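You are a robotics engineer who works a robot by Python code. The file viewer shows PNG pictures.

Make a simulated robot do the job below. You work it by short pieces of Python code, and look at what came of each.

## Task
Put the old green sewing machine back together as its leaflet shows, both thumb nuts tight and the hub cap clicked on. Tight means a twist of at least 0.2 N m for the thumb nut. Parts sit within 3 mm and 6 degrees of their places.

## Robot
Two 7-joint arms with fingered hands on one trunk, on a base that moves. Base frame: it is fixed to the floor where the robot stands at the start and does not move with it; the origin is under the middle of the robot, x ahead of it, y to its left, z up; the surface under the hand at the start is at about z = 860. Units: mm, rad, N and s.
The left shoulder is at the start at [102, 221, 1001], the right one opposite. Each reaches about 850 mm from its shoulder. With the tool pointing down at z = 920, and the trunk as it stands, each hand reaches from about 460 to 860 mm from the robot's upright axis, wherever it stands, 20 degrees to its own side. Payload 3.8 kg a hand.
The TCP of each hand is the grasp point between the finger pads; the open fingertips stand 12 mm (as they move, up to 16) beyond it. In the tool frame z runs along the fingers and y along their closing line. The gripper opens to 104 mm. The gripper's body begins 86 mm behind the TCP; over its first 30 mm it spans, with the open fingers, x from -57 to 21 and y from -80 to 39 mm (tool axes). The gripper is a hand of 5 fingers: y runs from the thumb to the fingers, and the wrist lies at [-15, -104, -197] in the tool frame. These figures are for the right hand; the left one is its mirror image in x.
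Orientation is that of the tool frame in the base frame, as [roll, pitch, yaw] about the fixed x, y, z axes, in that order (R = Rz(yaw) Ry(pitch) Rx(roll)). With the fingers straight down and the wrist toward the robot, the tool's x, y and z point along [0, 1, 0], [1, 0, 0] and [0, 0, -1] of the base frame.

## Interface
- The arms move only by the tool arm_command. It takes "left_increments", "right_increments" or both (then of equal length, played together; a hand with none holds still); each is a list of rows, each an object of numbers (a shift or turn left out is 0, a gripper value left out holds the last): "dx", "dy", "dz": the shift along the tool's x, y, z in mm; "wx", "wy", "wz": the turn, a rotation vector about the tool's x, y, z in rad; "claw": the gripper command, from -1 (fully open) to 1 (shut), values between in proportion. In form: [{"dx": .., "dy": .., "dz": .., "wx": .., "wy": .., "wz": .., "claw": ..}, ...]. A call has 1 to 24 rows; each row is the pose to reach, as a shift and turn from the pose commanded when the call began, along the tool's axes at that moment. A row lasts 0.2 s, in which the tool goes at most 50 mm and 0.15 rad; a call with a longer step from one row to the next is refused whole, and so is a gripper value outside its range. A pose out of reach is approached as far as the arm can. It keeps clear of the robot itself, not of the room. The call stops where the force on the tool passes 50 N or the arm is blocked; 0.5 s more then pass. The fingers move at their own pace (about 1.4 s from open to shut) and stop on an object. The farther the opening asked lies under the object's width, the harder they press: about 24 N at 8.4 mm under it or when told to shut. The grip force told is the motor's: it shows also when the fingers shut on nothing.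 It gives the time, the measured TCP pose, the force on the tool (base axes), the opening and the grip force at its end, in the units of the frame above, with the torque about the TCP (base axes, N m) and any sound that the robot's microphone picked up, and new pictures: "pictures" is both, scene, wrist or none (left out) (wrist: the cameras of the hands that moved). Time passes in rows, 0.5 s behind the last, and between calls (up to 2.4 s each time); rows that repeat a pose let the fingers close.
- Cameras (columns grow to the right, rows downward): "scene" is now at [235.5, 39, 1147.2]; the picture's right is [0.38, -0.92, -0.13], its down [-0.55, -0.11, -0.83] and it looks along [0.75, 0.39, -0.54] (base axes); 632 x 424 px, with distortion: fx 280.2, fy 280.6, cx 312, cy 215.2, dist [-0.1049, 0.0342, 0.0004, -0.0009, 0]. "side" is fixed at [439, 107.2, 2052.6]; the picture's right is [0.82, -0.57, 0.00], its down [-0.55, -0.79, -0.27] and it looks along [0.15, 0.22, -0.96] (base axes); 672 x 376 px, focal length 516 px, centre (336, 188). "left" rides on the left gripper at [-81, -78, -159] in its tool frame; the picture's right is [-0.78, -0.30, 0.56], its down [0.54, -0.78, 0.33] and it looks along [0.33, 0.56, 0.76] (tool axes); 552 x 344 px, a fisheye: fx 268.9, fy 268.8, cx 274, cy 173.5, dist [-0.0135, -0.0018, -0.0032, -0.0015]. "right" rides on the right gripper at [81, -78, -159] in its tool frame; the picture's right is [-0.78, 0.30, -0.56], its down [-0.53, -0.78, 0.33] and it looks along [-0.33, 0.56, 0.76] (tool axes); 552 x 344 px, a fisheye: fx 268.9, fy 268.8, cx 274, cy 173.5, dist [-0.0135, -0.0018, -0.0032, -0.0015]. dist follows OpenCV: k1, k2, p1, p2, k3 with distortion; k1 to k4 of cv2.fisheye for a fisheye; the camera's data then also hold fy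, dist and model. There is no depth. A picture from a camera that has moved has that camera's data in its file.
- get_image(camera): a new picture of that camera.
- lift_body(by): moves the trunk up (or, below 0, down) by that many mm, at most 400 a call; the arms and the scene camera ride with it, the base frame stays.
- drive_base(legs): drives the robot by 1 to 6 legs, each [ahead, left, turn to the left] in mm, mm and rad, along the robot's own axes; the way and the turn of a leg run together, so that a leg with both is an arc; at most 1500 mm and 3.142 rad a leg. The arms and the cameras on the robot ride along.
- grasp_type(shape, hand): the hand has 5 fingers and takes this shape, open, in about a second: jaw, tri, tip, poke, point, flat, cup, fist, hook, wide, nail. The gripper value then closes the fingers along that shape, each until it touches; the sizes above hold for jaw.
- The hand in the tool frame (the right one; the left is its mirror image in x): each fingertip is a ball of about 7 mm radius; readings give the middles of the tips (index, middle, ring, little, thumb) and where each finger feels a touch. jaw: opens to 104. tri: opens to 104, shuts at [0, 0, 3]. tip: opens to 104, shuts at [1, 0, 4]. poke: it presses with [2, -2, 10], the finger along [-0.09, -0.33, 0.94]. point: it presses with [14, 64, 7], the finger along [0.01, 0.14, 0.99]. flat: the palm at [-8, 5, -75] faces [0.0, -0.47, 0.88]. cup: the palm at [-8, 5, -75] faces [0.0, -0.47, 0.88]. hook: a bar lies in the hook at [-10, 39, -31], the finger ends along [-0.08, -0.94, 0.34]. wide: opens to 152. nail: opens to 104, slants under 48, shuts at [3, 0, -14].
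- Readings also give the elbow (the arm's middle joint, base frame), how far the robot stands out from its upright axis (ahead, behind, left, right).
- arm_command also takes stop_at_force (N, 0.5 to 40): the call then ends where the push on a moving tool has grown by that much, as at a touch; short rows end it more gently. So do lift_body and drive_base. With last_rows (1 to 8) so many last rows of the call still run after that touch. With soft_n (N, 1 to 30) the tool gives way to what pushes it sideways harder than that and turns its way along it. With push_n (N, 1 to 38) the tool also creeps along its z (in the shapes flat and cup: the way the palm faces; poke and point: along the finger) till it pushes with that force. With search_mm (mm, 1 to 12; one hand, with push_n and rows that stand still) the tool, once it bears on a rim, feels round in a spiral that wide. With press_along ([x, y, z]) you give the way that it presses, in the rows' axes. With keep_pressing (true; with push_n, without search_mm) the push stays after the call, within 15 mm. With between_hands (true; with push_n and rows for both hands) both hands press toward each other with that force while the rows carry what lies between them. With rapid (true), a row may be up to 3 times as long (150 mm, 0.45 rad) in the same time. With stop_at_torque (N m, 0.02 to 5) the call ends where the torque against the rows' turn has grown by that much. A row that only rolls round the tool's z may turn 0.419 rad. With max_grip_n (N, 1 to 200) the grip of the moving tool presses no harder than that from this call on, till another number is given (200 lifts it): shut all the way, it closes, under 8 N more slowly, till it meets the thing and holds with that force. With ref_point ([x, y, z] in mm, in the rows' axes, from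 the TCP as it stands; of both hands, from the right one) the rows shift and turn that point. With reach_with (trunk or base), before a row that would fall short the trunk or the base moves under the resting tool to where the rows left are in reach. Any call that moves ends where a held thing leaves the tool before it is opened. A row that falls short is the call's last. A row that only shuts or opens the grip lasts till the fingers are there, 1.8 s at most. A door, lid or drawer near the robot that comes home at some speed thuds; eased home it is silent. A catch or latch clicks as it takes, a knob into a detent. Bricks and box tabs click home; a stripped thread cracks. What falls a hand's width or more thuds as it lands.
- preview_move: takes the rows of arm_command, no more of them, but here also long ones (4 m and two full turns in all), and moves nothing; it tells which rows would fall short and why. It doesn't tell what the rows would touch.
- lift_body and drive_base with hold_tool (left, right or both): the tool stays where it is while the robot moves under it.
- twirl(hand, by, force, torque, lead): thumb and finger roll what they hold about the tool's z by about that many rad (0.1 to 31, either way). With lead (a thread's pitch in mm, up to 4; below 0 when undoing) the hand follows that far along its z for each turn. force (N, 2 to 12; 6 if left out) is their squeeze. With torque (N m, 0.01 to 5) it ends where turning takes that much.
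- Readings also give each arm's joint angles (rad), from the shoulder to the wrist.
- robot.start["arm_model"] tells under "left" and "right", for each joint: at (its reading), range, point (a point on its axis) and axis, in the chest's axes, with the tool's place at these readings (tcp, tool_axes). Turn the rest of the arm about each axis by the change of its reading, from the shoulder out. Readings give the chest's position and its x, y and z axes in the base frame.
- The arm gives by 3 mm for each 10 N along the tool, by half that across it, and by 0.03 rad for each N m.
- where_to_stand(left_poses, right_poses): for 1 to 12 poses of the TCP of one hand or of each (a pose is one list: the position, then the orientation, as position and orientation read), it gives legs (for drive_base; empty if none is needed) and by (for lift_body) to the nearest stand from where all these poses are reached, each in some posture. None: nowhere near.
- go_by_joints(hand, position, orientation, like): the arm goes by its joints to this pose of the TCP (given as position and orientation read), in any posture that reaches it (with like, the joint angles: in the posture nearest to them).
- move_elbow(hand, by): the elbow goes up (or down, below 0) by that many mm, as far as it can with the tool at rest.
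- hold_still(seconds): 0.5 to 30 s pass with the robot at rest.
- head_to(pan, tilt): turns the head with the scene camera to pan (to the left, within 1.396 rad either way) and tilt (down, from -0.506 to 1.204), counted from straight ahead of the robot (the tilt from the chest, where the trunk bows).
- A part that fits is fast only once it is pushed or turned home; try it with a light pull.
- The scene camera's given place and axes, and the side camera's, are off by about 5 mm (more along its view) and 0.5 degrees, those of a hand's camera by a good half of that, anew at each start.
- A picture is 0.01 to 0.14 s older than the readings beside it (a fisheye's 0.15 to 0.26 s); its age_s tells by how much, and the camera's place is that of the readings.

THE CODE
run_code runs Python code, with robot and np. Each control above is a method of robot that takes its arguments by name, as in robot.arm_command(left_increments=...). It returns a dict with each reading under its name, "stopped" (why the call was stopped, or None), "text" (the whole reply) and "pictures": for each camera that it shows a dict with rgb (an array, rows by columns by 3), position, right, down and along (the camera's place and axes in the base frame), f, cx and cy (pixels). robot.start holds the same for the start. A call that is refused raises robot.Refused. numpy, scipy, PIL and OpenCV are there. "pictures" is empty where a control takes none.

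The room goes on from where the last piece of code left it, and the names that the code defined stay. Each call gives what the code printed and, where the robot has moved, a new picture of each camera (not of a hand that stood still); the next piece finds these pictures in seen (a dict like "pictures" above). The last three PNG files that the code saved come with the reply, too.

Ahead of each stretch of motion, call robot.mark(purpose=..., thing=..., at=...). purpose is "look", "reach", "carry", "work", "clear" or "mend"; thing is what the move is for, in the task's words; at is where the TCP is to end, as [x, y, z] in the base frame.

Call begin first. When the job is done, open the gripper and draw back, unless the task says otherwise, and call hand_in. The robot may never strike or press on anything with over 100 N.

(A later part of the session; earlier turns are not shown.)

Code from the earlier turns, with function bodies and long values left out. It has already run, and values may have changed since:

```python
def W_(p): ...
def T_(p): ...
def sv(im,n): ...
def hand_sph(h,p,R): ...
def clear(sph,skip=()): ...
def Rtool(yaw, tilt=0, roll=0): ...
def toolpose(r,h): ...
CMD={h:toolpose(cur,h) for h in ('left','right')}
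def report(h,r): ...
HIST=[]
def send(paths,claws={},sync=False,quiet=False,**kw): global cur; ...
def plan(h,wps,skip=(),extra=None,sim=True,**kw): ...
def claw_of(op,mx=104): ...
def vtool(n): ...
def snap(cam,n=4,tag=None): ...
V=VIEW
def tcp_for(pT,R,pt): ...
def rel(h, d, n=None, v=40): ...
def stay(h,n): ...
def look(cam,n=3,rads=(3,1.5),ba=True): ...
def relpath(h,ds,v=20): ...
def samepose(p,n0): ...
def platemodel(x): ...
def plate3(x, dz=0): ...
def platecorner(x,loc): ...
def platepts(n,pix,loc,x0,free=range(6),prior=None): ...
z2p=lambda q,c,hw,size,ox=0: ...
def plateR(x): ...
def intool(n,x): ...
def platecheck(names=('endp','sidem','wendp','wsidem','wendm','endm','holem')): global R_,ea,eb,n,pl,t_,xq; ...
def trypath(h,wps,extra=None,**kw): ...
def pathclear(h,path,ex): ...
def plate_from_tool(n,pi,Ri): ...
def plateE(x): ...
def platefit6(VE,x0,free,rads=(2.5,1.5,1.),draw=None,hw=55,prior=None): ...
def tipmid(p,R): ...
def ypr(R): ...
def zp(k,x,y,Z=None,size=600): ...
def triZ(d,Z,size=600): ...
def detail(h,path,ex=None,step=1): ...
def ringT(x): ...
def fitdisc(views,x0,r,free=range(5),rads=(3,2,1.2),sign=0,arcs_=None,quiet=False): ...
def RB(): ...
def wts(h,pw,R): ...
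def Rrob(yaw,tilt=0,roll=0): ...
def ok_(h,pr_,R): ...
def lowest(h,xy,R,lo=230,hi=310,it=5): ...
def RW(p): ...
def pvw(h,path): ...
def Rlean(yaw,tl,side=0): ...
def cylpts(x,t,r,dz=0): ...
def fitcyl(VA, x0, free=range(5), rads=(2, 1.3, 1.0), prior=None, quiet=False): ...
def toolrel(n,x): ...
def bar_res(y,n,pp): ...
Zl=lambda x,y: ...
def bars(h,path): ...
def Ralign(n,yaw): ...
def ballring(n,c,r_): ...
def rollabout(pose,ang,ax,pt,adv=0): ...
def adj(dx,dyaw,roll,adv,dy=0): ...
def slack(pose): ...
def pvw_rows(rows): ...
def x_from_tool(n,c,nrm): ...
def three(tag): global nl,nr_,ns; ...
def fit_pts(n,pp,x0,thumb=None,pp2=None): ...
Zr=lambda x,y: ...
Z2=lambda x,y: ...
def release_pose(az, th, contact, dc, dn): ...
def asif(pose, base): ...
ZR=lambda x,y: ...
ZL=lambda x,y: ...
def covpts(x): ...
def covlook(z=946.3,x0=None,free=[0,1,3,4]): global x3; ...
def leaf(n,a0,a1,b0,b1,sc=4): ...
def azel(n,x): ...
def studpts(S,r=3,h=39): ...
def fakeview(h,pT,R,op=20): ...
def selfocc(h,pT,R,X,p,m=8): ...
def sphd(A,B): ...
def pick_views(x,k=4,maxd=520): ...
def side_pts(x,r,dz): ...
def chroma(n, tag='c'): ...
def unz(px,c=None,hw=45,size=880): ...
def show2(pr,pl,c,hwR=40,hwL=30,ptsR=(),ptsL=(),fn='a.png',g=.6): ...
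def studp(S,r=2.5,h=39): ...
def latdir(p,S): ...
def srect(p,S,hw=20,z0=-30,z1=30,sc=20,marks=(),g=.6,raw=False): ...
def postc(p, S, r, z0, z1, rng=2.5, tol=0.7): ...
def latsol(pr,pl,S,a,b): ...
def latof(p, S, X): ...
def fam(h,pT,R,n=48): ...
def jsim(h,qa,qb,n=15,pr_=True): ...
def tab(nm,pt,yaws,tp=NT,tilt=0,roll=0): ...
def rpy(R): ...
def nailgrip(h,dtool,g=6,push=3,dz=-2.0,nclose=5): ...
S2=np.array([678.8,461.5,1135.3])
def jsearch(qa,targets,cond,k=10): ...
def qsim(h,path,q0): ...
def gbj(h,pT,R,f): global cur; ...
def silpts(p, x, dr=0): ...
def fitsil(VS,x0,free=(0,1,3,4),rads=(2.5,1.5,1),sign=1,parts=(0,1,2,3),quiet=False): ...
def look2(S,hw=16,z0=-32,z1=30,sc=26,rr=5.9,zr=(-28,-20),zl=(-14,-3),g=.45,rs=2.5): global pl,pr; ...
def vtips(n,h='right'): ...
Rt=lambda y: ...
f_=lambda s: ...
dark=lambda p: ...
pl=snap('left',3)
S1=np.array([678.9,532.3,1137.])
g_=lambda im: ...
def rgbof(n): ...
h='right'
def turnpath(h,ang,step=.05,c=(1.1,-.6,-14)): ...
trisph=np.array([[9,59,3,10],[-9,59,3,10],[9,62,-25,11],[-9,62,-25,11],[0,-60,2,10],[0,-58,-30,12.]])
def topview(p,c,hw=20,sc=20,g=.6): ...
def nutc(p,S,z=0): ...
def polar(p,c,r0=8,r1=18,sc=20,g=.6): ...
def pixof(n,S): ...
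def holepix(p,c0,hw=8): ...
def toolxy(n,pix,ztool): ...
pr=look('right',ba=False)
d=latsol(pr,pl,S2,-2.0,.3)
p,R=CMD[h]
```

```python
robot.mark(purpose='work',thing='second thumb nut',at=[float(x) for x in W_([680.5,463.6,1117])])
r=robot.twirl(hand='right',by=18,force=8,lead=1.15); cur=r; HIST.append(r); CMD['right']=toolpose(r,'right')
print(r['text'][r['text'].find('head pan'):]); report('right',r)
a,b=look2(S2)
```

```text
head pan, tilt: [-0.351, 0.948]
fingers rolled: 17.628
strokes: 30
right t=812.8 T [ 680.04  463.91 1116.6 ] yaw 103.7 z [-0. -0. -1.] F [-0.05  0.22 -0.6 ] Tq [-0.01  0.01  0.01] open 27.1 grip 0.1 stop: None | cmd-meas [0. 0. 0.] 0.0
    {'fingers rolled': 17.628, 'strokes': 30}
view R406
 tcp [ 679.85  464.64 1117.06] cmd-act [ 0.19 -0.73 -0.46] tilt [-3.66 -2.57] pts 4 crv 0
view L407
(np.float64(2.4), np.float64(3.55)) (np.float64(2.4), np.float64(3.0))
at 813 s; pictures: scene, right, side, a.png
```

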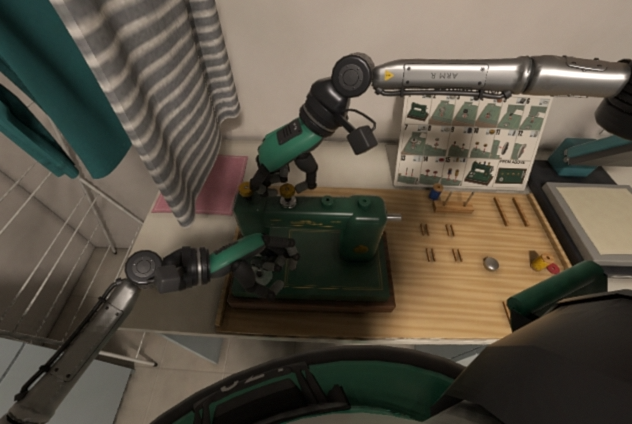

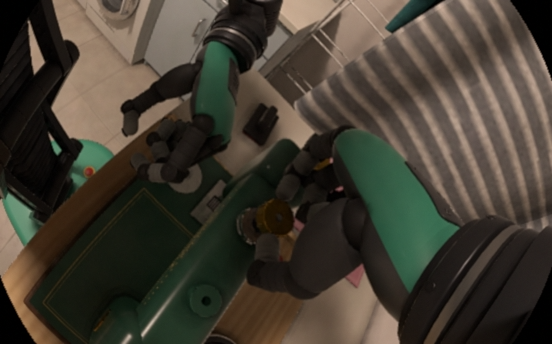

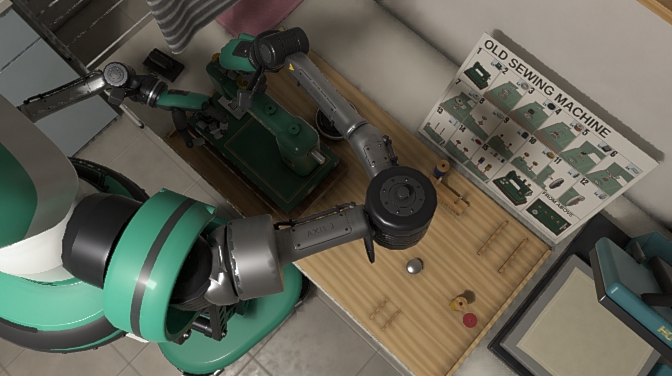

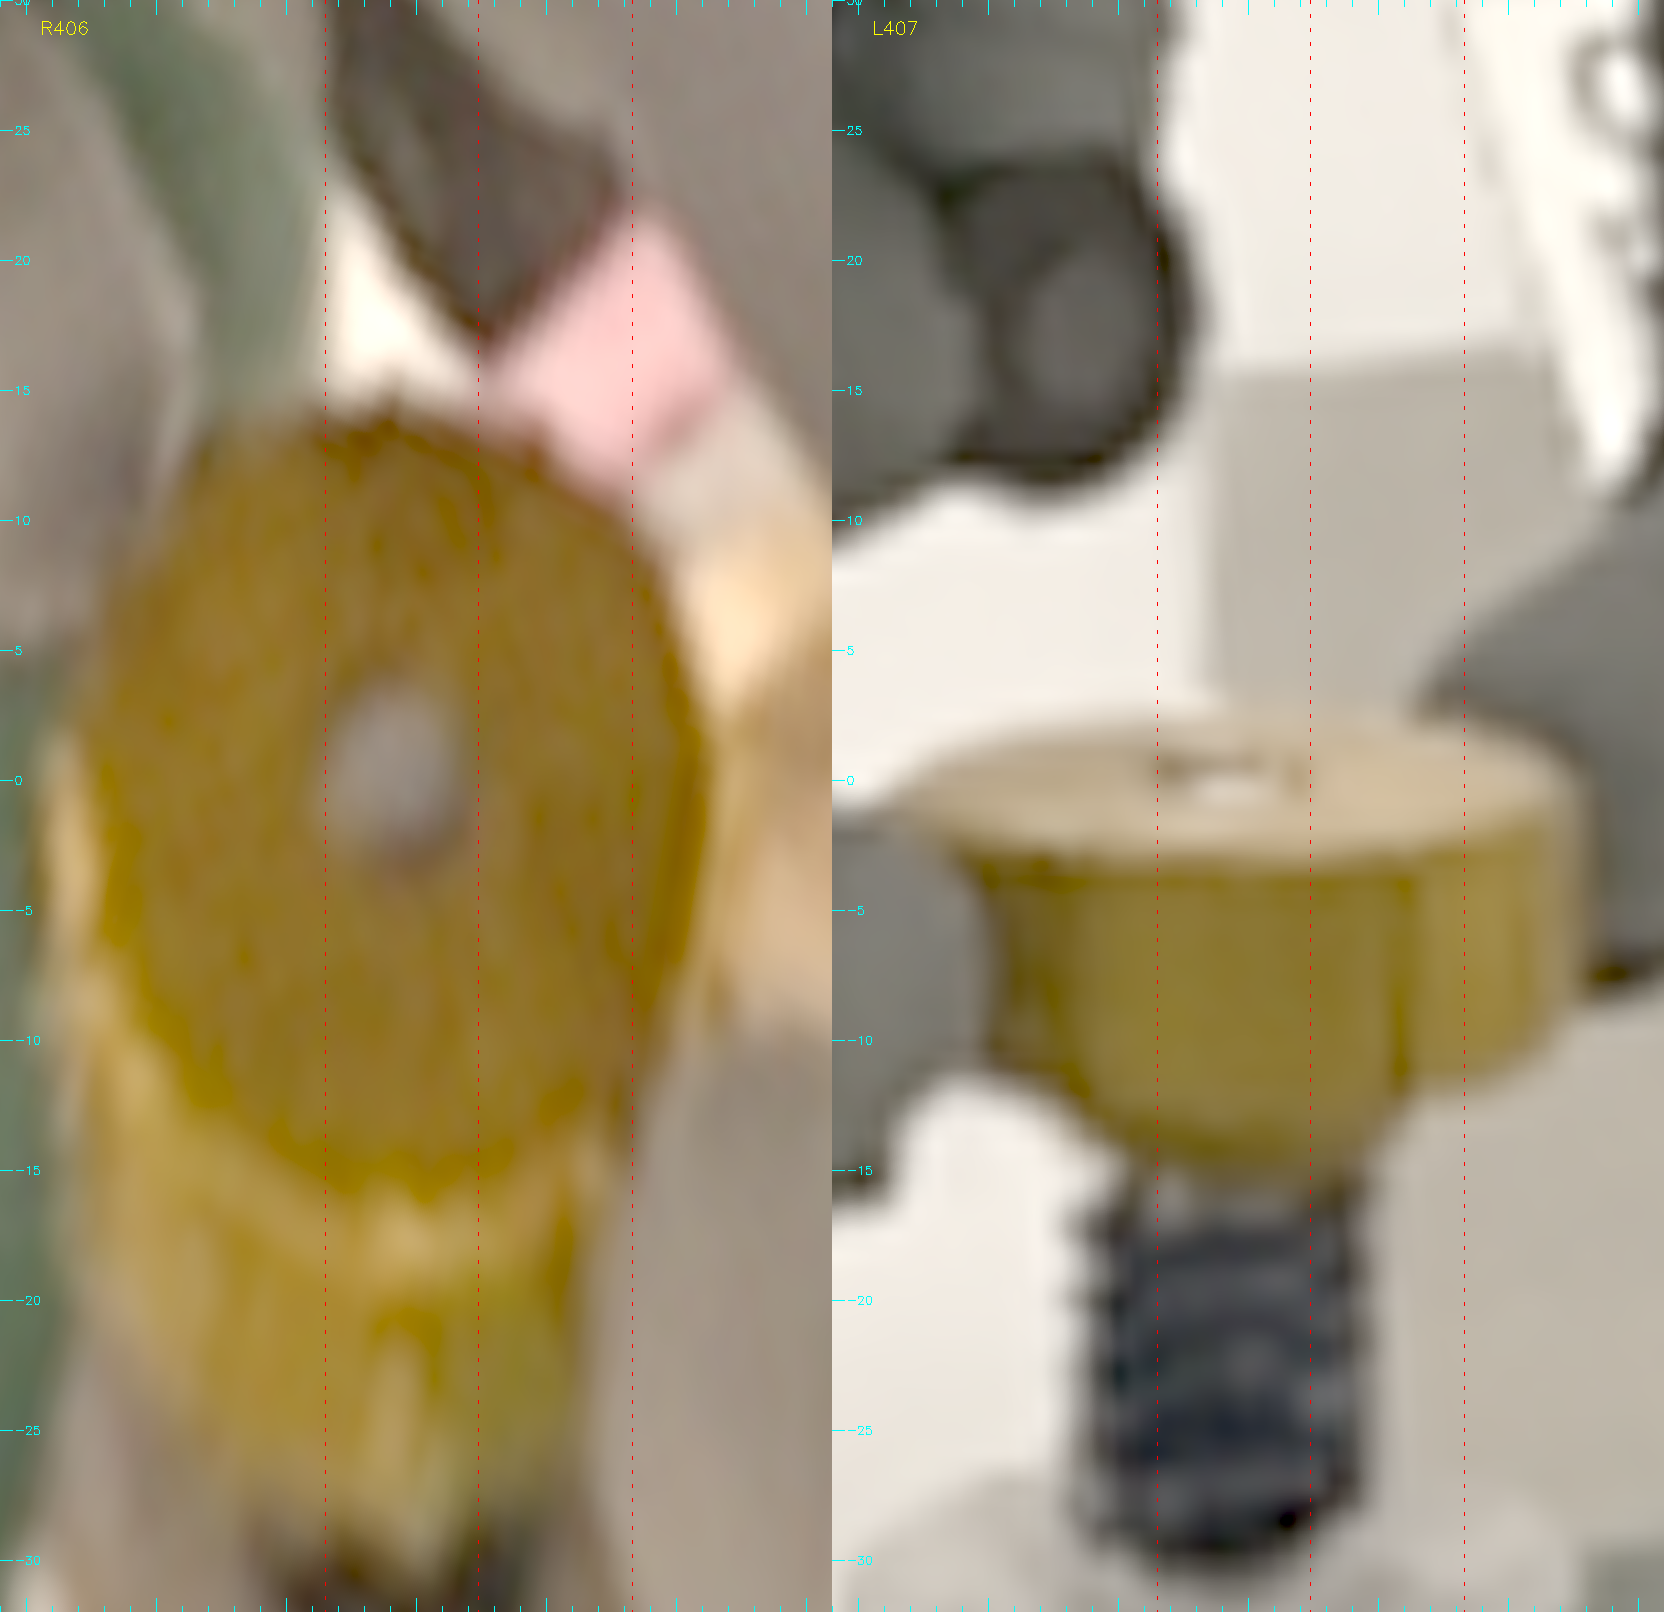

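```python
r=robot.twirl(hand='right',by=5,force=8,lead=0.8); cur=r; HIST.append(r); CMD['right']=toolpose(r,'right')
print(r['text'][r['text'].find('head pan'):]); report('right',r)
a,b=look2(S2)
```

```text
head pan, tilt: [-0.351, 0.948]
fingers rolled: 4.992
strokes: 11
right t=837.6 T [ 680.07  463.6  1116.3 ] yaw 103.9 z [-0.01 -0.   -1.  ] F [ 0.5  -0.52  0.2 ] Tq [-0.02 -0.02  0.  ] open 27.1 grip 0.1 stop: None | cmd-meas [0. 0. 0.] 0.0
    {'left_mean force': [-0.1, -0.13, 0.02], 'right_mean force': [0.74, -0.46, 0.69], 'fingers rolled': 4.992, 'strokes': 11}
view R408
 tcp [ 679.6   464.06 1116.49] cmd-act [ 0.46 -0.46 -0.19] tilt [-4.37 -1.23] pts 4 crv 0
view L409
(np.float64(2.47), np.float64(2.65)) (np.float64(-2.35), np.float64(2.7))
at 838 s; pictures: scene, side, a.png
```

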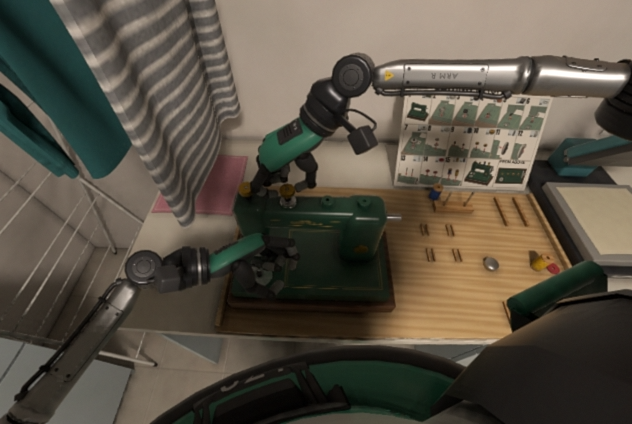

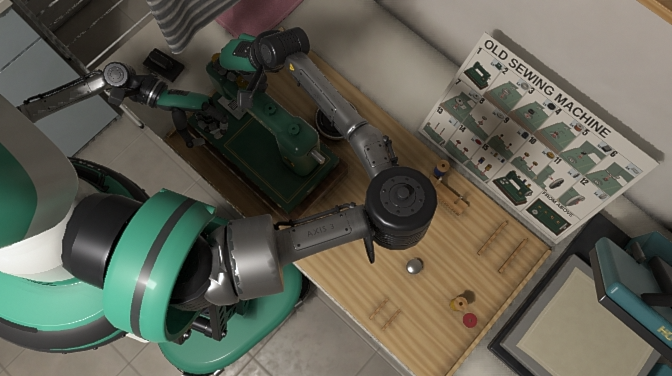

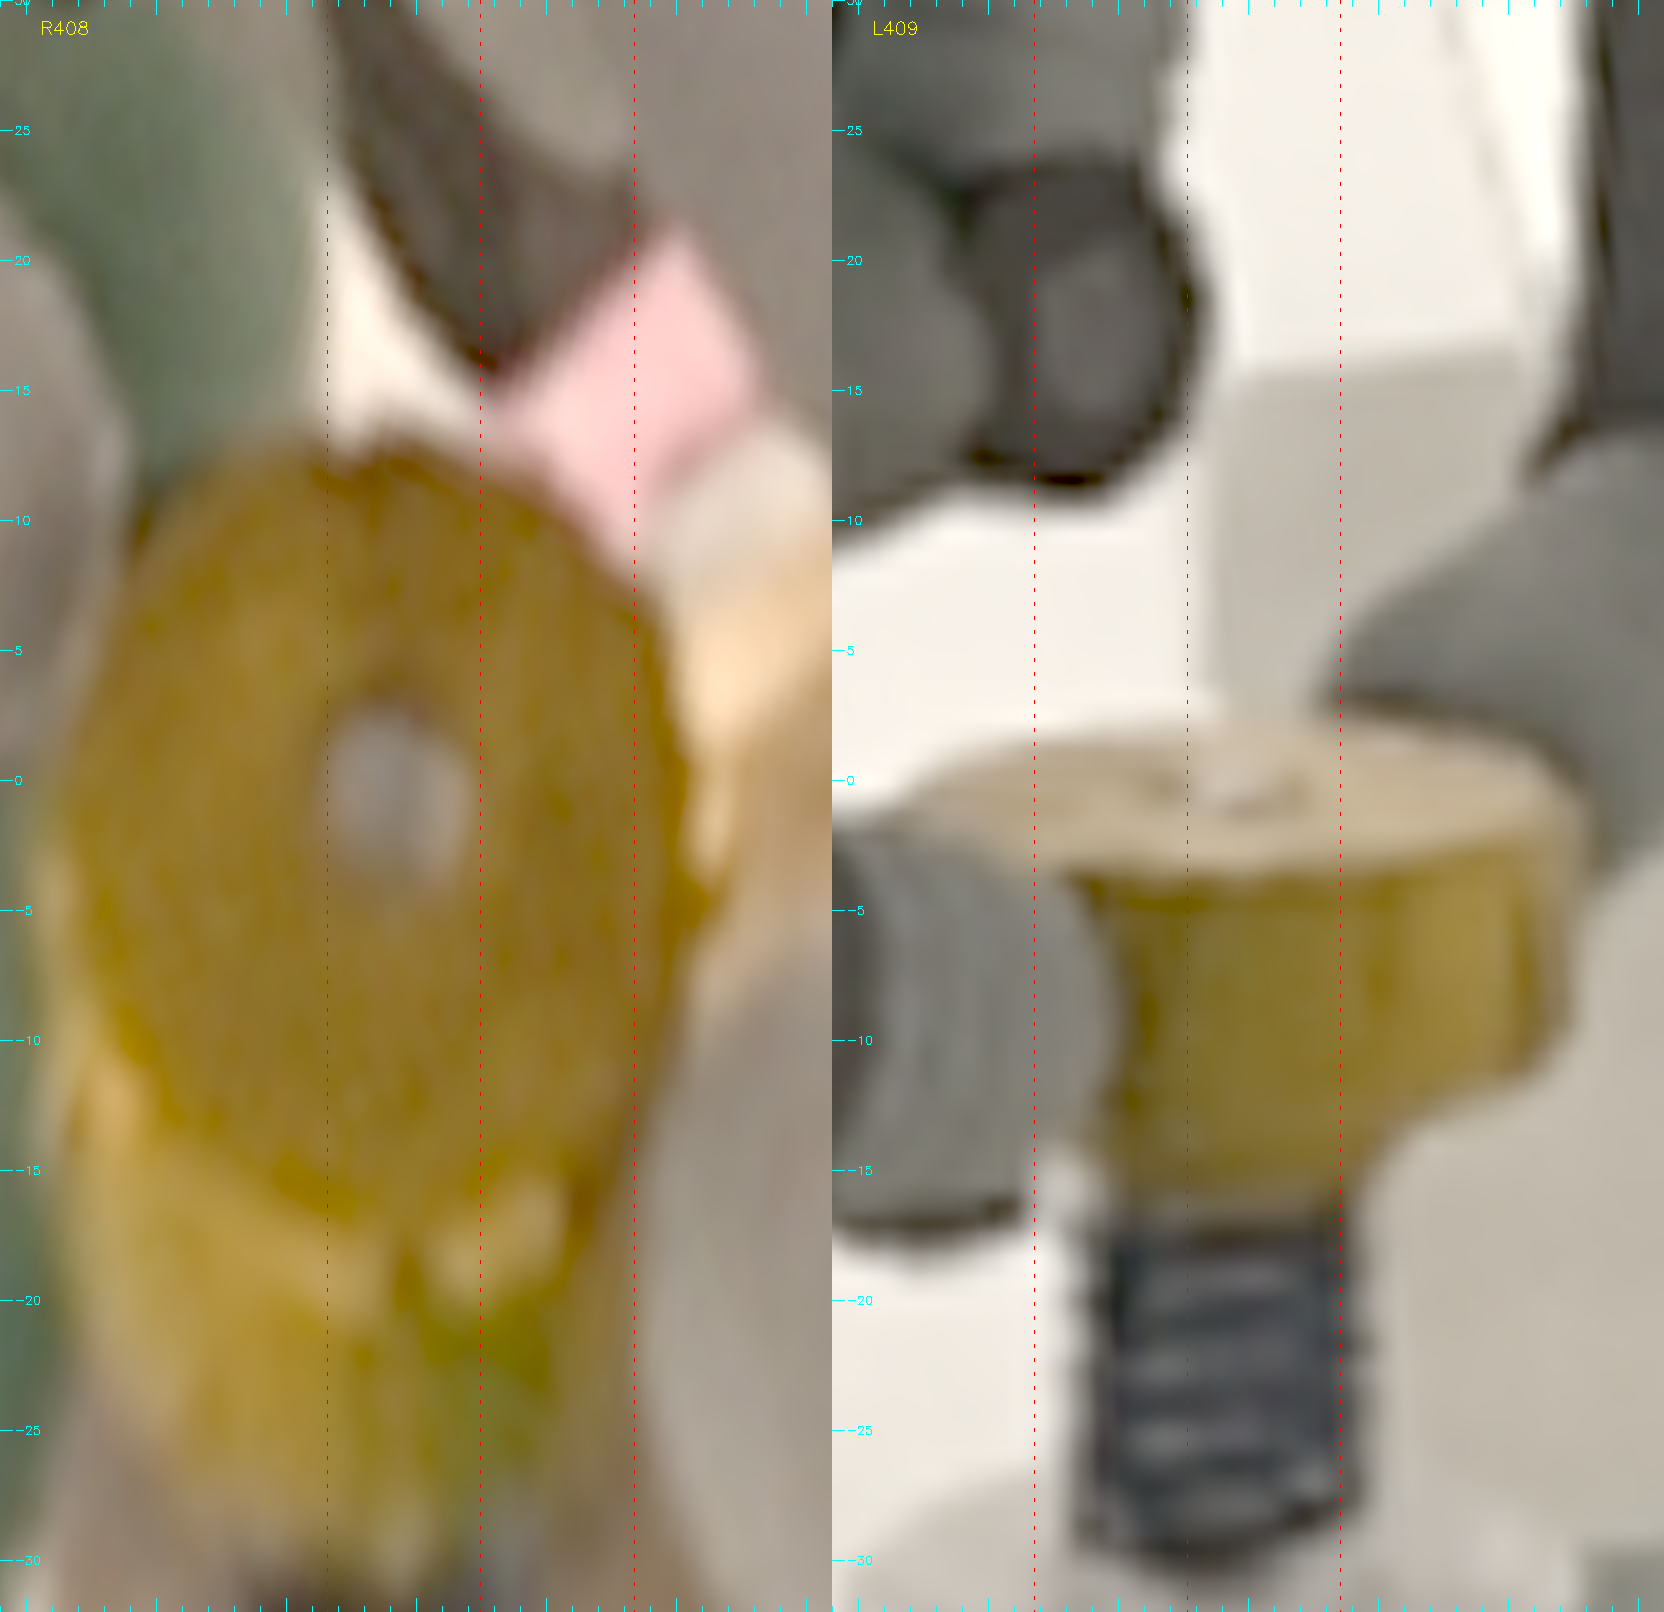

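```python
LH=hand_sph('left',*CMD['left'])
for y in (140,150,160,170,180):
    Ra=Rtool(y,0,0); pa=tcp_for([S2[0],S2[1],S2[2]-5.5],Ra,[-1.0,0,3.7])
    ts=np.c_[trisph[:,:3]@Ra.T+W_(pa),trisph[:,3]]
    print(y,pa,sphd(ts,LH).round(1),sphd(hand_sph(h,W_(pa),Ra),LH).round(1),clear(ts),clear(hand_sph(h,W_(pa),Ra)))
for n in ('R388','R390','R392'):
    c=nutc(V[n],S1); print(n,pixof(n,c),toolrel(n,np.r_[c,0,0])[0])
c=nutc(pr,S2); print(c,pixof(pr['name'],c),toolrel(pr['name'],np.r_[c,0,0])[0])
```

```text
140 [ 678.16  460.73 1133.5 ] 17.2 57.7 (17.4, 'head', 1) (26.9, 'stud2', 24)
150 [ 678.3   460.63 1133.5 ] 16.5 58.0 (21.3, 'head', 1) (26.9, 'stud2', 17)
160 [ 678.46  460.56 1133.5 ] 16.8 59.5 (26.9, 'head', 1) (26.9, 'stud2', 17)
170 [ 678.63  460.52 1133.5 ] 17.2 62.2 (33.5, 'head', 1) (26.9, 'stud2', 17)
180 [ 678.8  460.5 1133.5] 21.4 66.0 (37.9, 'arm', 0) (26.9, 'stud2', 17)
R388 [269.3  219.55] [ 0.03  0.78 -1.89]
R390 [268.12 219.17] [ 1.13  0.46 -2.07]
R392 [265.85 218.92] [ 2.7  -0.1  -1.63]
[ 678.01  461.73 1135.3 ] [279.41 216.51] [  2.19  -1.88 -18.8 ]
at 838 s; pictures: none, as the robot has not moved
```

```python
t_,R_=vtool(pr['name']); off=T_(CMD[h][0]-t_)
Ra=Rtool(168,0,0); pa=tcp_for(c,Ra,[1.0,.5,-1.9])+off; print(pa)
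robot.mark(purpose='work',thing='second thumb nut',at=[float(x) for x in W_(pa)])
path=plan(h,[(T_(CMD[h][0])+[0,0,14],Rtool(118,0,0)),(pa,Ra)],skip=('stud2',),v=50,w=.65,blend=4)
r=send({h:path},{h:claw_of(35)},max_grip_n=200)
r=robot.grasp_type(shape='tri',hand='right'); cur=r; HIST.append(r); report(h,r)
pr=look('right',ba=False); pl=snap('left',4); samepose(pl,'L302')
c2=nutc(pr,S2); print(c2,pixof(pr['name'],c2),toolrel(pr['name'],np.r_[c2,0,0])[0])
sv(np.hstack([srect(pr,S2,30,-30,30,14),srect(pl,S2,30,-30,30,14)]),'a.png')
```

```text
[ 679.17  462.14 1133.21]
 sim right rows 11 ik True hand (15.0, 'nut1', 15, 0) arm (178.4, 'boss2', 11, 0) jmargin 0.45 elbow [ 665.  149. 1356.] q [ 1.48  0.68 -1.59  1.57 -0.99  1.56  1.47]
 preview: every row is in reach
right t=840.2 T [ 679.2   463.38 1136.2 ] yaw 168.0 z [-0.  0. -1.] F [-0.61  0.04 -0.5 ] Tq [-0.03 -0.02 -0.01] open 34.7 grip 0.0 stop: None | cmd-meas [-0.03 -1.24 -2.99] 0.26
    {"right joints allow a turn about the tool's z of": [1.396, -4.712]}
right t=841.1 T [ 679.1   463.41 1136.1 ] yaw 167.9 z [-0. -0. -1.] F [ 0.09 -0.94 -0.5 ] Tq [ 0.01 -0.03 -0.01] open 93.5 grip 0.0 stop: None | cmd-meas [ 0.07 -1.27 -2.89] 0.15
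view R410
 tcp [ 678.24  463.92 1135.67] cmd-act [ 0.93 -1.78 -2.46] tilt [-2.04 -0.6 ] pts 4 crv 0
view L411
[ 677.82  463.54 1135.3 ] [266.98 220.4 ] [0.45 0.33 0.37]
at 841 s; pictures: scene, right, side, a.png
```

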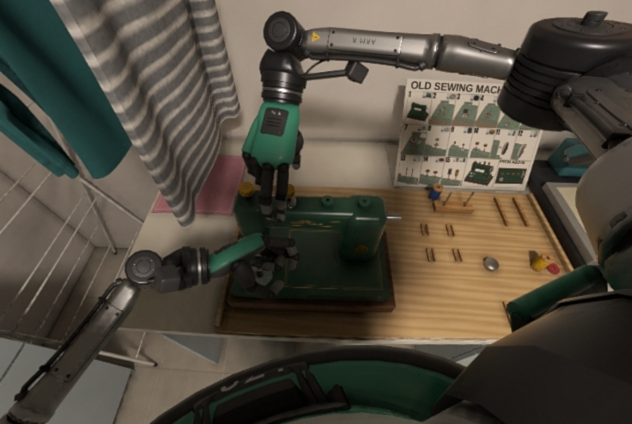

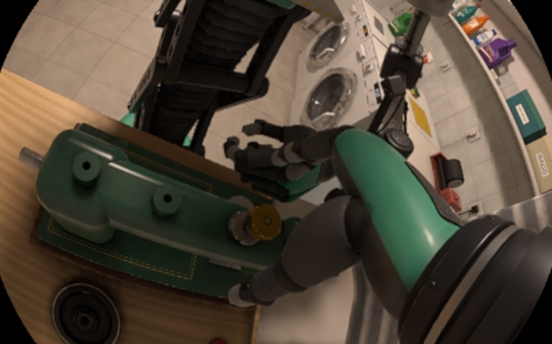

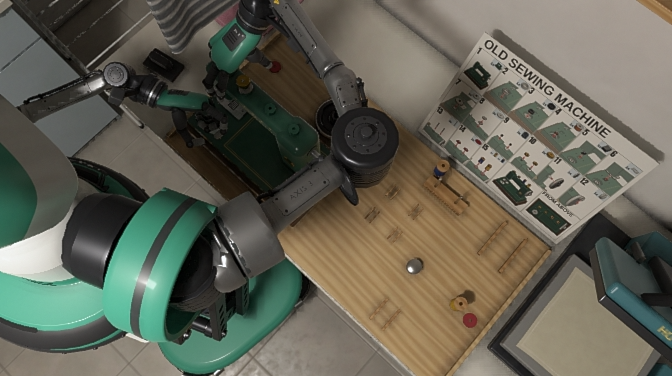

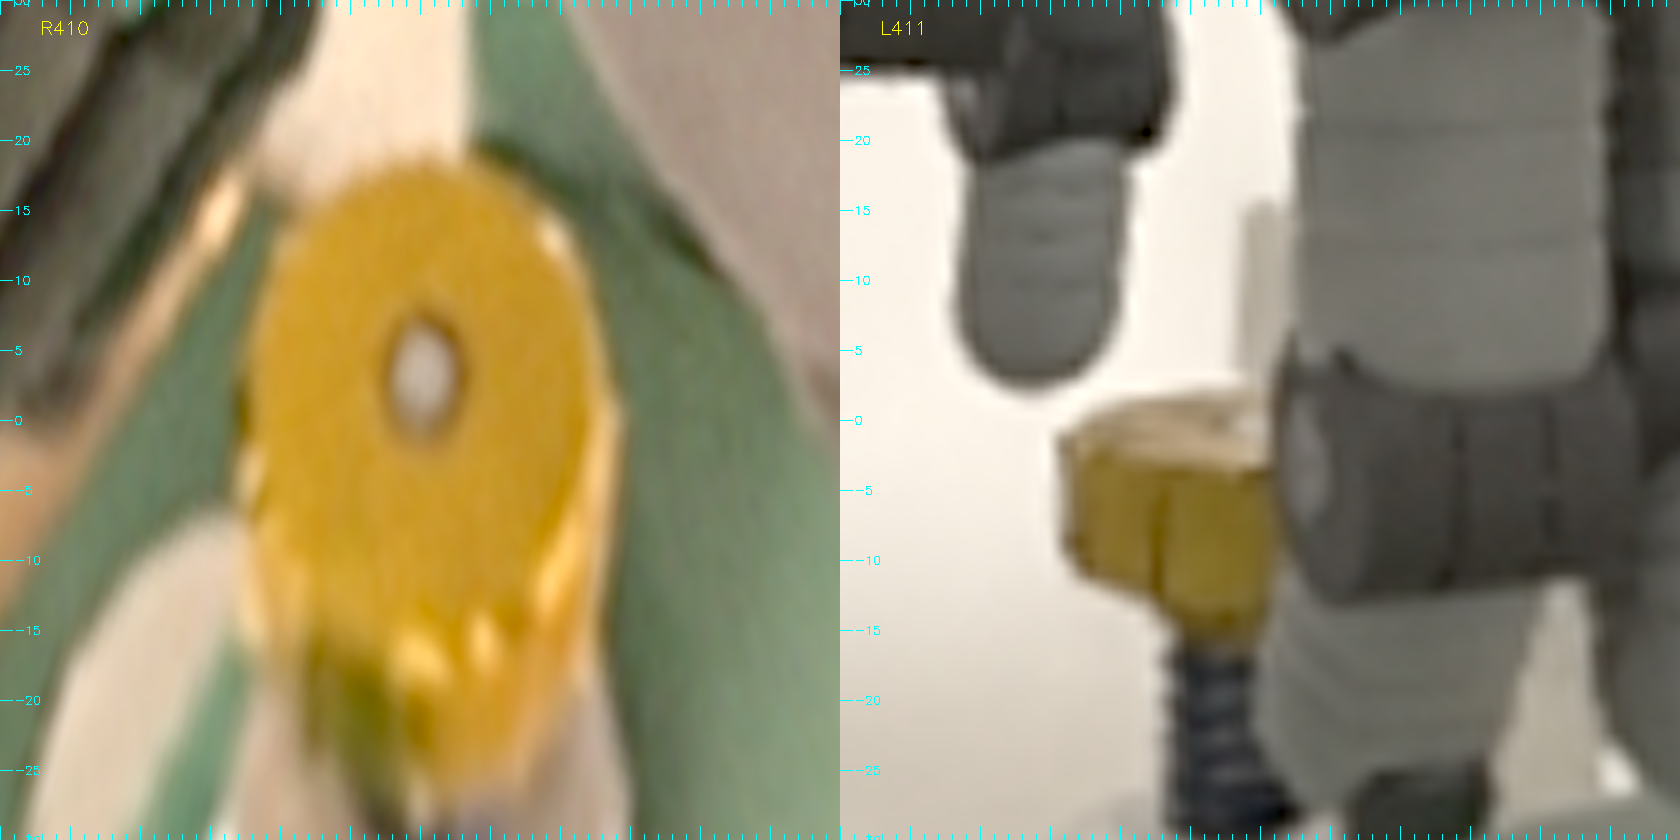

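```python
pth=rel(h,[0,.4,-2.0],n=3)+rel(h,[0,.4,-2.0],n=1)*8
r=send({h:pth},{h:1.0}); print(r['right_fingertips'])
nt=sum(1 for t in r.get('right_touch',[]) if t is not None); print(nt)
pr=look('right',ba=False); c2=nutc(pr,S2); print(toolrel(pr['name'],np.r_[c2,0,0])[0])
if nt==3 and np.linalg.norm(r['right_wrist_force'])<6:
    y0=ypr(toolpose(cur,h)[1])[0]
    r=send({h:turnpath(h,.8,.08,c=(.5,.5,4))},stop_at_torque=.25)
    print(r['right_fingertips'],r['right_torque'],y0,ypr(toolpose(cur,h)[1])[0])
a,b=look2(S2,hw=30,sc=14,z0=-30,z1=30)
```

```text
right t=846.9 T [ 678.52  464.46 1132.9 ] yaw 167.9 z [-0. -0. -1.] F [-0.19  0.97  1.7 ] Tq [ 0.03  0.   -0.02] open 17.1 grip 16.4 stop: None | cmd-meas [ 0.65 -1.92 -1.69] 0.21
    {'left_mean force': [-0.16, -0.04, -0.17], 'right_mean force': [-0.04, 0.13, 1.56], 'right_touch': [[6.7, 11.0, 2.9], [-7.0, 10.3, 3.8], None, None, [-0.2, -11.7, 2.2]], "right joints allow a turn about the tool's z of": [1.396, -4.712]}
[[9.0, 16.0, 2.9], [-10.2, 12.9, 3.8], [-25.1, -3.7, -66.1], [-36.4, -4.9, -71.3], [1.4, -17.0, 3.1]]
3
view R412
 tcp [ 678.3   463.93 1132.87] cmd-act [ 0.87 -1.39 -1.66] tilt [-3.73 -0.5 ] pts 4 crv 0
[ 1.1   0.04 -2.43]
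right t=850.2 T [ 686.68  466.51 1132.8 ] yaw 122.1 z [ 0.01  0.01 -1.  ] F [13.39  7.93 -0.5 ] Tq [ 0.11 -0.   -0.02] open 13.6 grip 24.1 stop: None | cmd-meas [-7.41 -4.51 -1.59] 0.74
    {'right_touch': [[7.2, 14.0, 4.0], [-2.4, 2.9, -0.1], None, None, [1.5, -8.3, 1.5]], "right joints allow a turn about the tool's z of": [0.524, -5.411]}
[[6.2, 17.7, 4.1], [-9.0, 4.7, -0.4], [-25.1, -3.7, -66.1], [-36.4, -4.9, -71.3], [-0.1, -12.3, 1.6]] [0.11, 0.02, -0.02] 167.9 122.1
view R413
 tcp [ 686.6   466.3  1132.84] cmd-act [ 0.08  0.21 -0.04] tilt [ 5.4  11.06] pts 5 crv 0
view L414
(np.float64(-1.3), np.float64(3.25)) (np.float64(-0.5), np.float64(2.25))
at 850 s; pictures: scene, right, side, a.png
```

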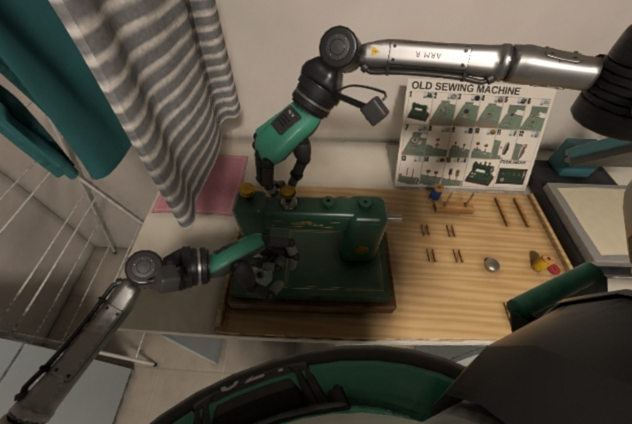

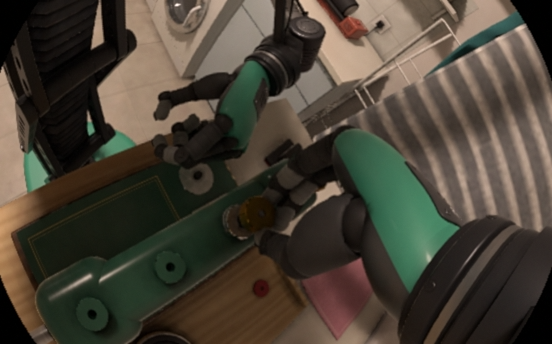

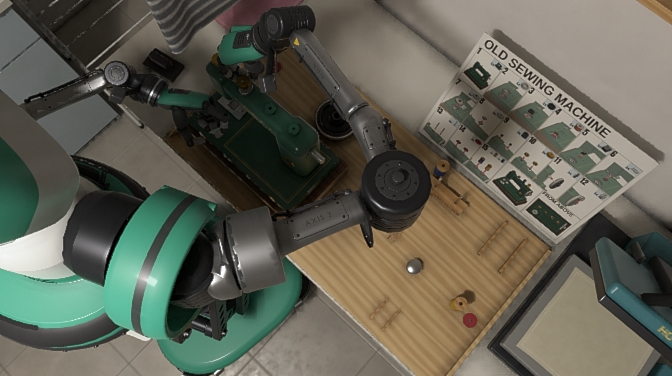

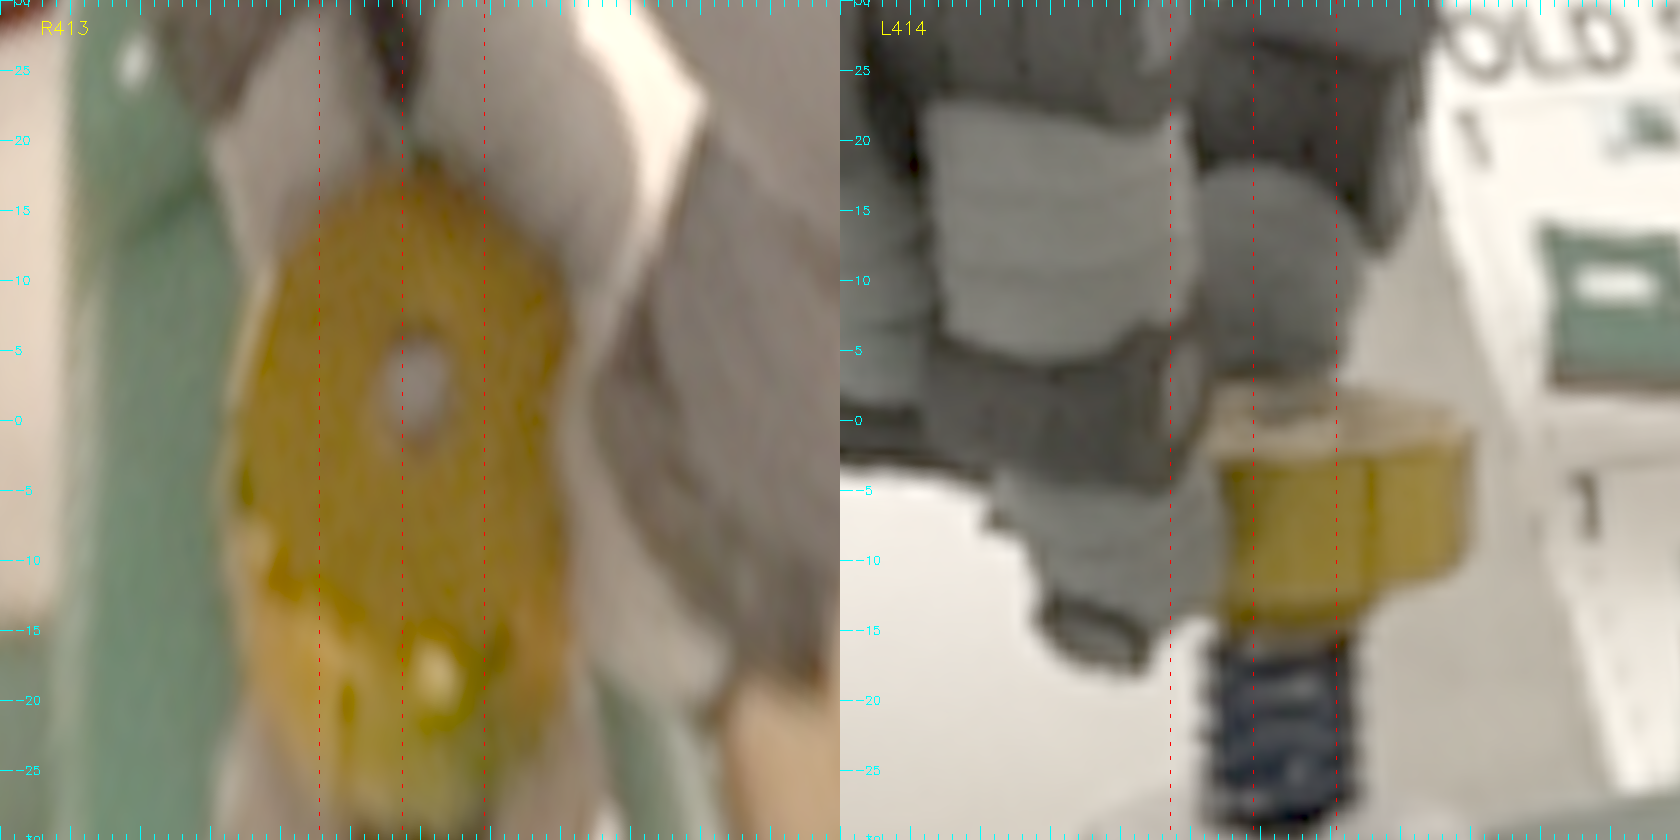

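```python
robot.mark(purpose='mend',thing='second thumb nut',at=[float(x) for x in W_([678.5,464,1133])])
pint=(W_(T_(CMD[h][0])+[-7.41,-4.51,-1.59]),Rtool(168-np.degrees(.8),0,0)); CMD[h]=pint
r=send({h:stay(h,1)},{h:claw_of(36)})
print(r['right_fingertips'])
a,b=look2(S2,hw=30,sc=14,z0=-30,z1=30)
ims=[]
for n in ['R406','R408','R410','R412','R413',pr['name']]:
    c=nutc(V[n],S2); ims.append(polar(V[n],c,9,17)); print(n,c)
sv(np.vstack(ims),'b.png')
```

```text
right t=852.1 T [ 684.94  465.16 1133.3 ] yaw 122.1 z [ 0.01  0.01 -1.  ] F [-0.62 -0.47  0.6 ] Tq [-0.01 -0.02  0.02] open 37.1 grip 0.0 stop: None | cmd-meas [-5.67 -3.16 -2.09] 0.74
    {'left_mean force': [-0.04, -0.06, 0.04], 'right_mean force': [2.83, 2.78, -0.54], "right joints allow a turn about the tool's z of": [0.524, -5.411]}
[[8.5, 26.6, 4.3], [-8.3, 26.3, 3.4], [-24.9, -7.2, -56.1], [-36.4, -7.9, -61.5], [0.7, -26.8, 3.0]]
view R415
 tcp [ 684.76  465.14 1133.16] cmd-act [0.17 0.02 0.14] tilt [ 6.97 11.65] pts 5 crv 0
view L416
(np.float64(-1.65), np.float64(3.55)) (np.float64(-2.3), np.float64(2.75))
R406 [ 678.3   462.18 1135.3 ]
R408 [ 678.01  461.73 1135.3 ]
R410 [ 677.82  463.54 1135.3 ]
R412 [ 678.05  462.86 1135.3 ]
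R413 [ 678.9   463.31 1135.3 ]
R415 [ 679.12  462.62 1135.3 ]
at 852 s; pictures: scene, right, side, a.png, b.png
```

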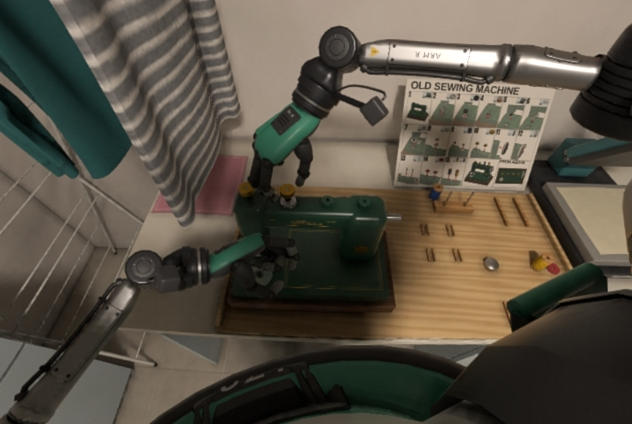

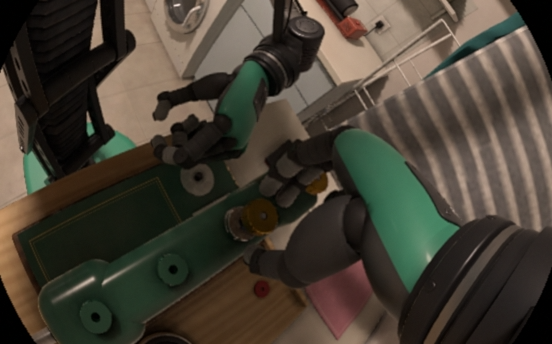

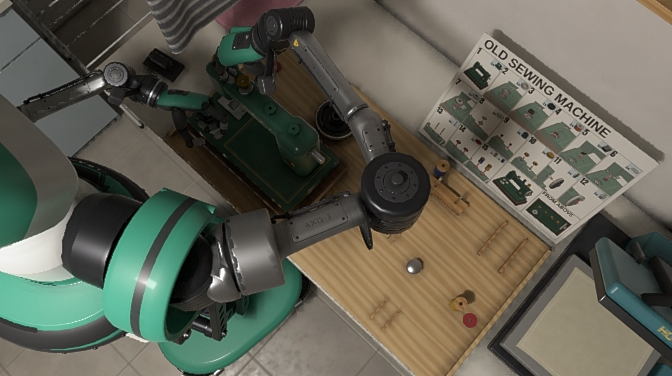

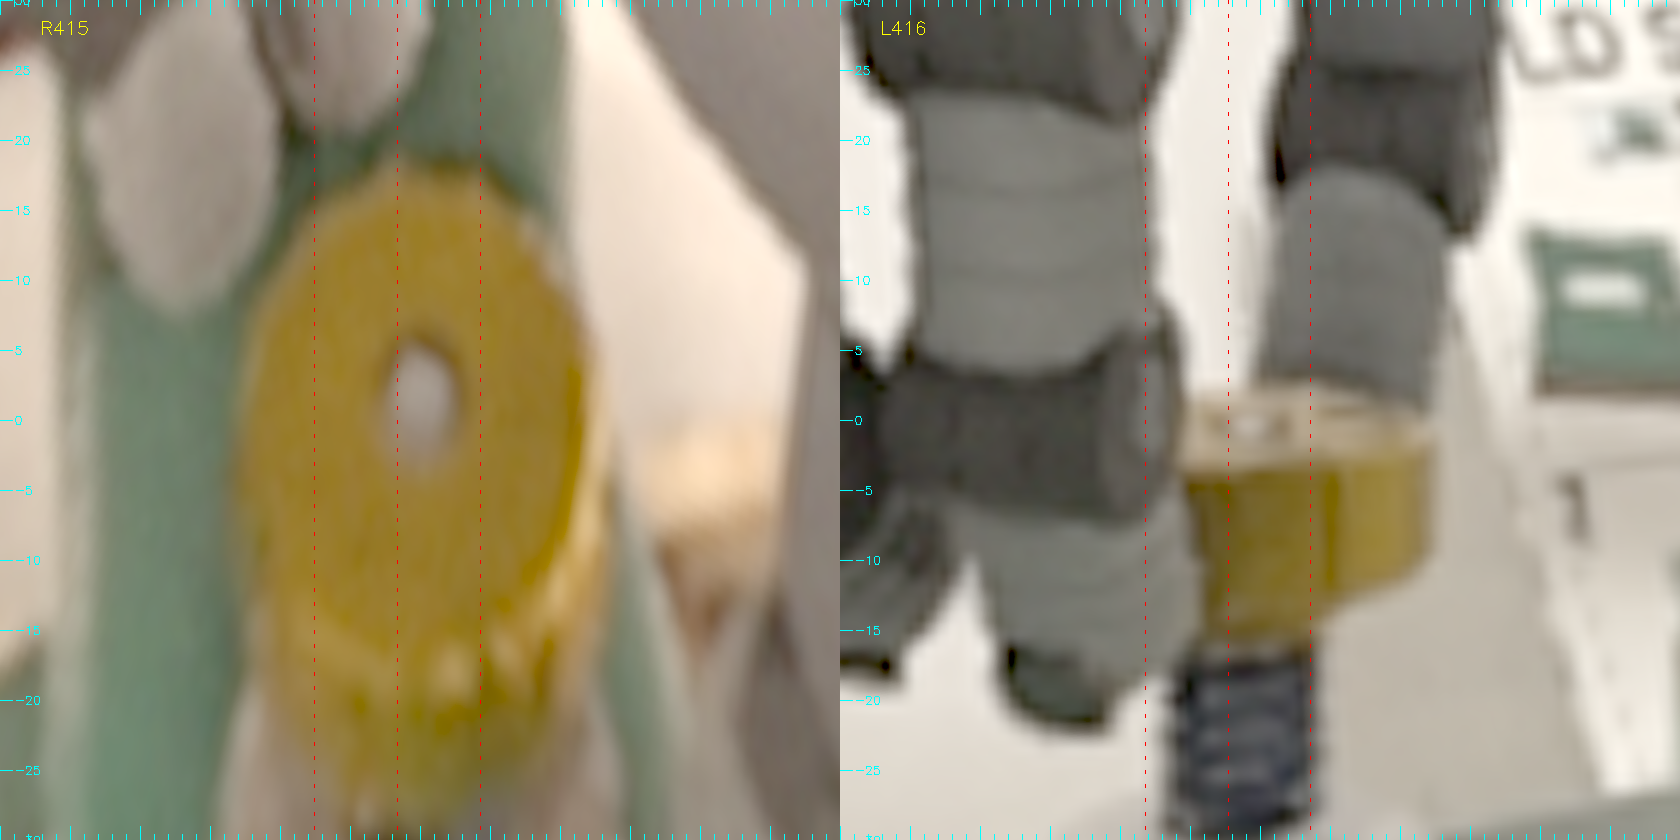

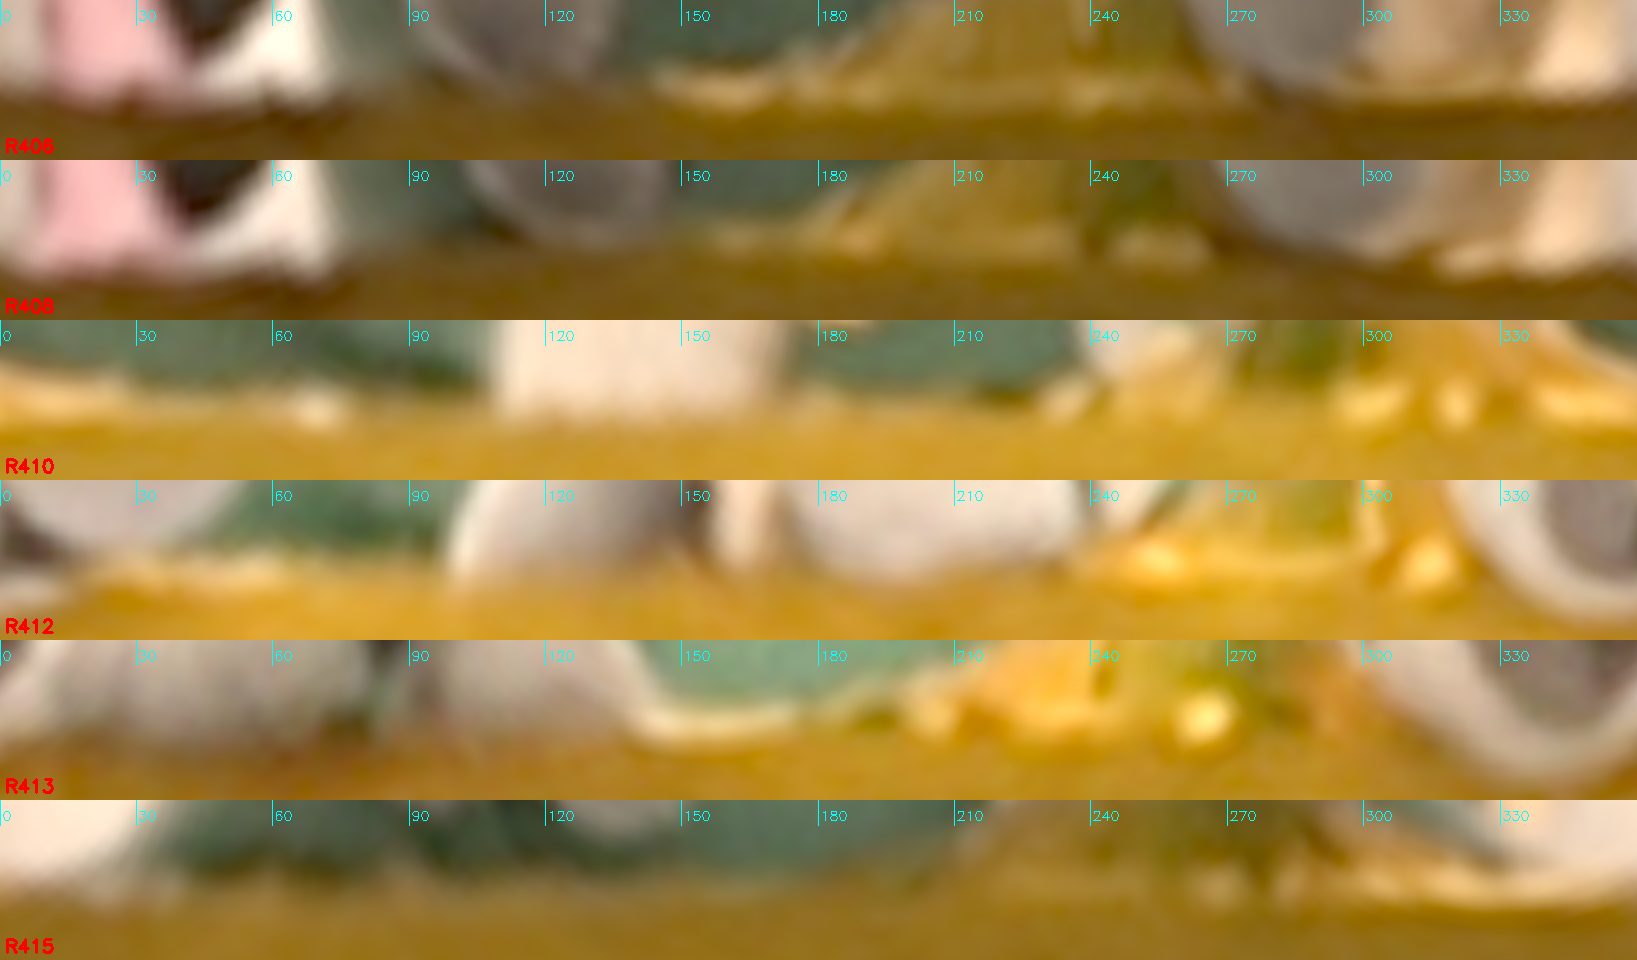

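```python
CMD[h]=(W_([680.7,462.8,1131.6]),pint[1])
Ra=Rtool(171,0,0); pa=np.array([679.2,461.2,1131.4])
path=plan(h,[(pa,Ra)],skip=('stud2',),v=50,w=.65)
r=send({h:path})
pr=look('right',ba=False); c2=nutc(pr,S2); print(c2,pixof(pr['name'],c2),toolrel(pr['name'],np.r_[c2,0,0])[0])
pl=snap('left',4); samepose(pl,'L302')
sv(np.hstack([srect(pr,S2,30,-30,30,14),srect(pl,S2,30,-30,30,14)]),'a.png')
```

```text
sim right rows 9 ik True hand (32.0, 'nut1', 15, 0) arm (176.1, 'shirt', 11, 8) jmargin 0.42 elbow [ 666.  154. 1355.] q [ 1.48  0.66 -1.59  1.56 -1.    1.59  1.43]
 preview: every row is in reach
right t=854.4 T [ 678.3   461.23 1132.2 ] yaw 171.3 z [ 0.    0.01 -1.  ] F [ 0.05 -0.22 -0.2 ] Tq [-0.01 -0.03 -0.01] open 36.0 grip 0.2 stop: None | cmd-meas [ 0.9  -0.03 -0.8 ] 0.38
    {"right joints allow a turn about the tool's z of": [1.396, -4.712]}
view R417
 tcp [ 677.32  461.07 1132.54] cmd-act [ 1.88  0.13 -1.14] tilt [0.16 5.17] pts 4 crv 0
[ 677.86  463.05 1135.3 ] [271.77 221.84] [-2.06 -0.22 -2.75]
view L418
at 854 s; pictures: scene, right, side, a.png
```

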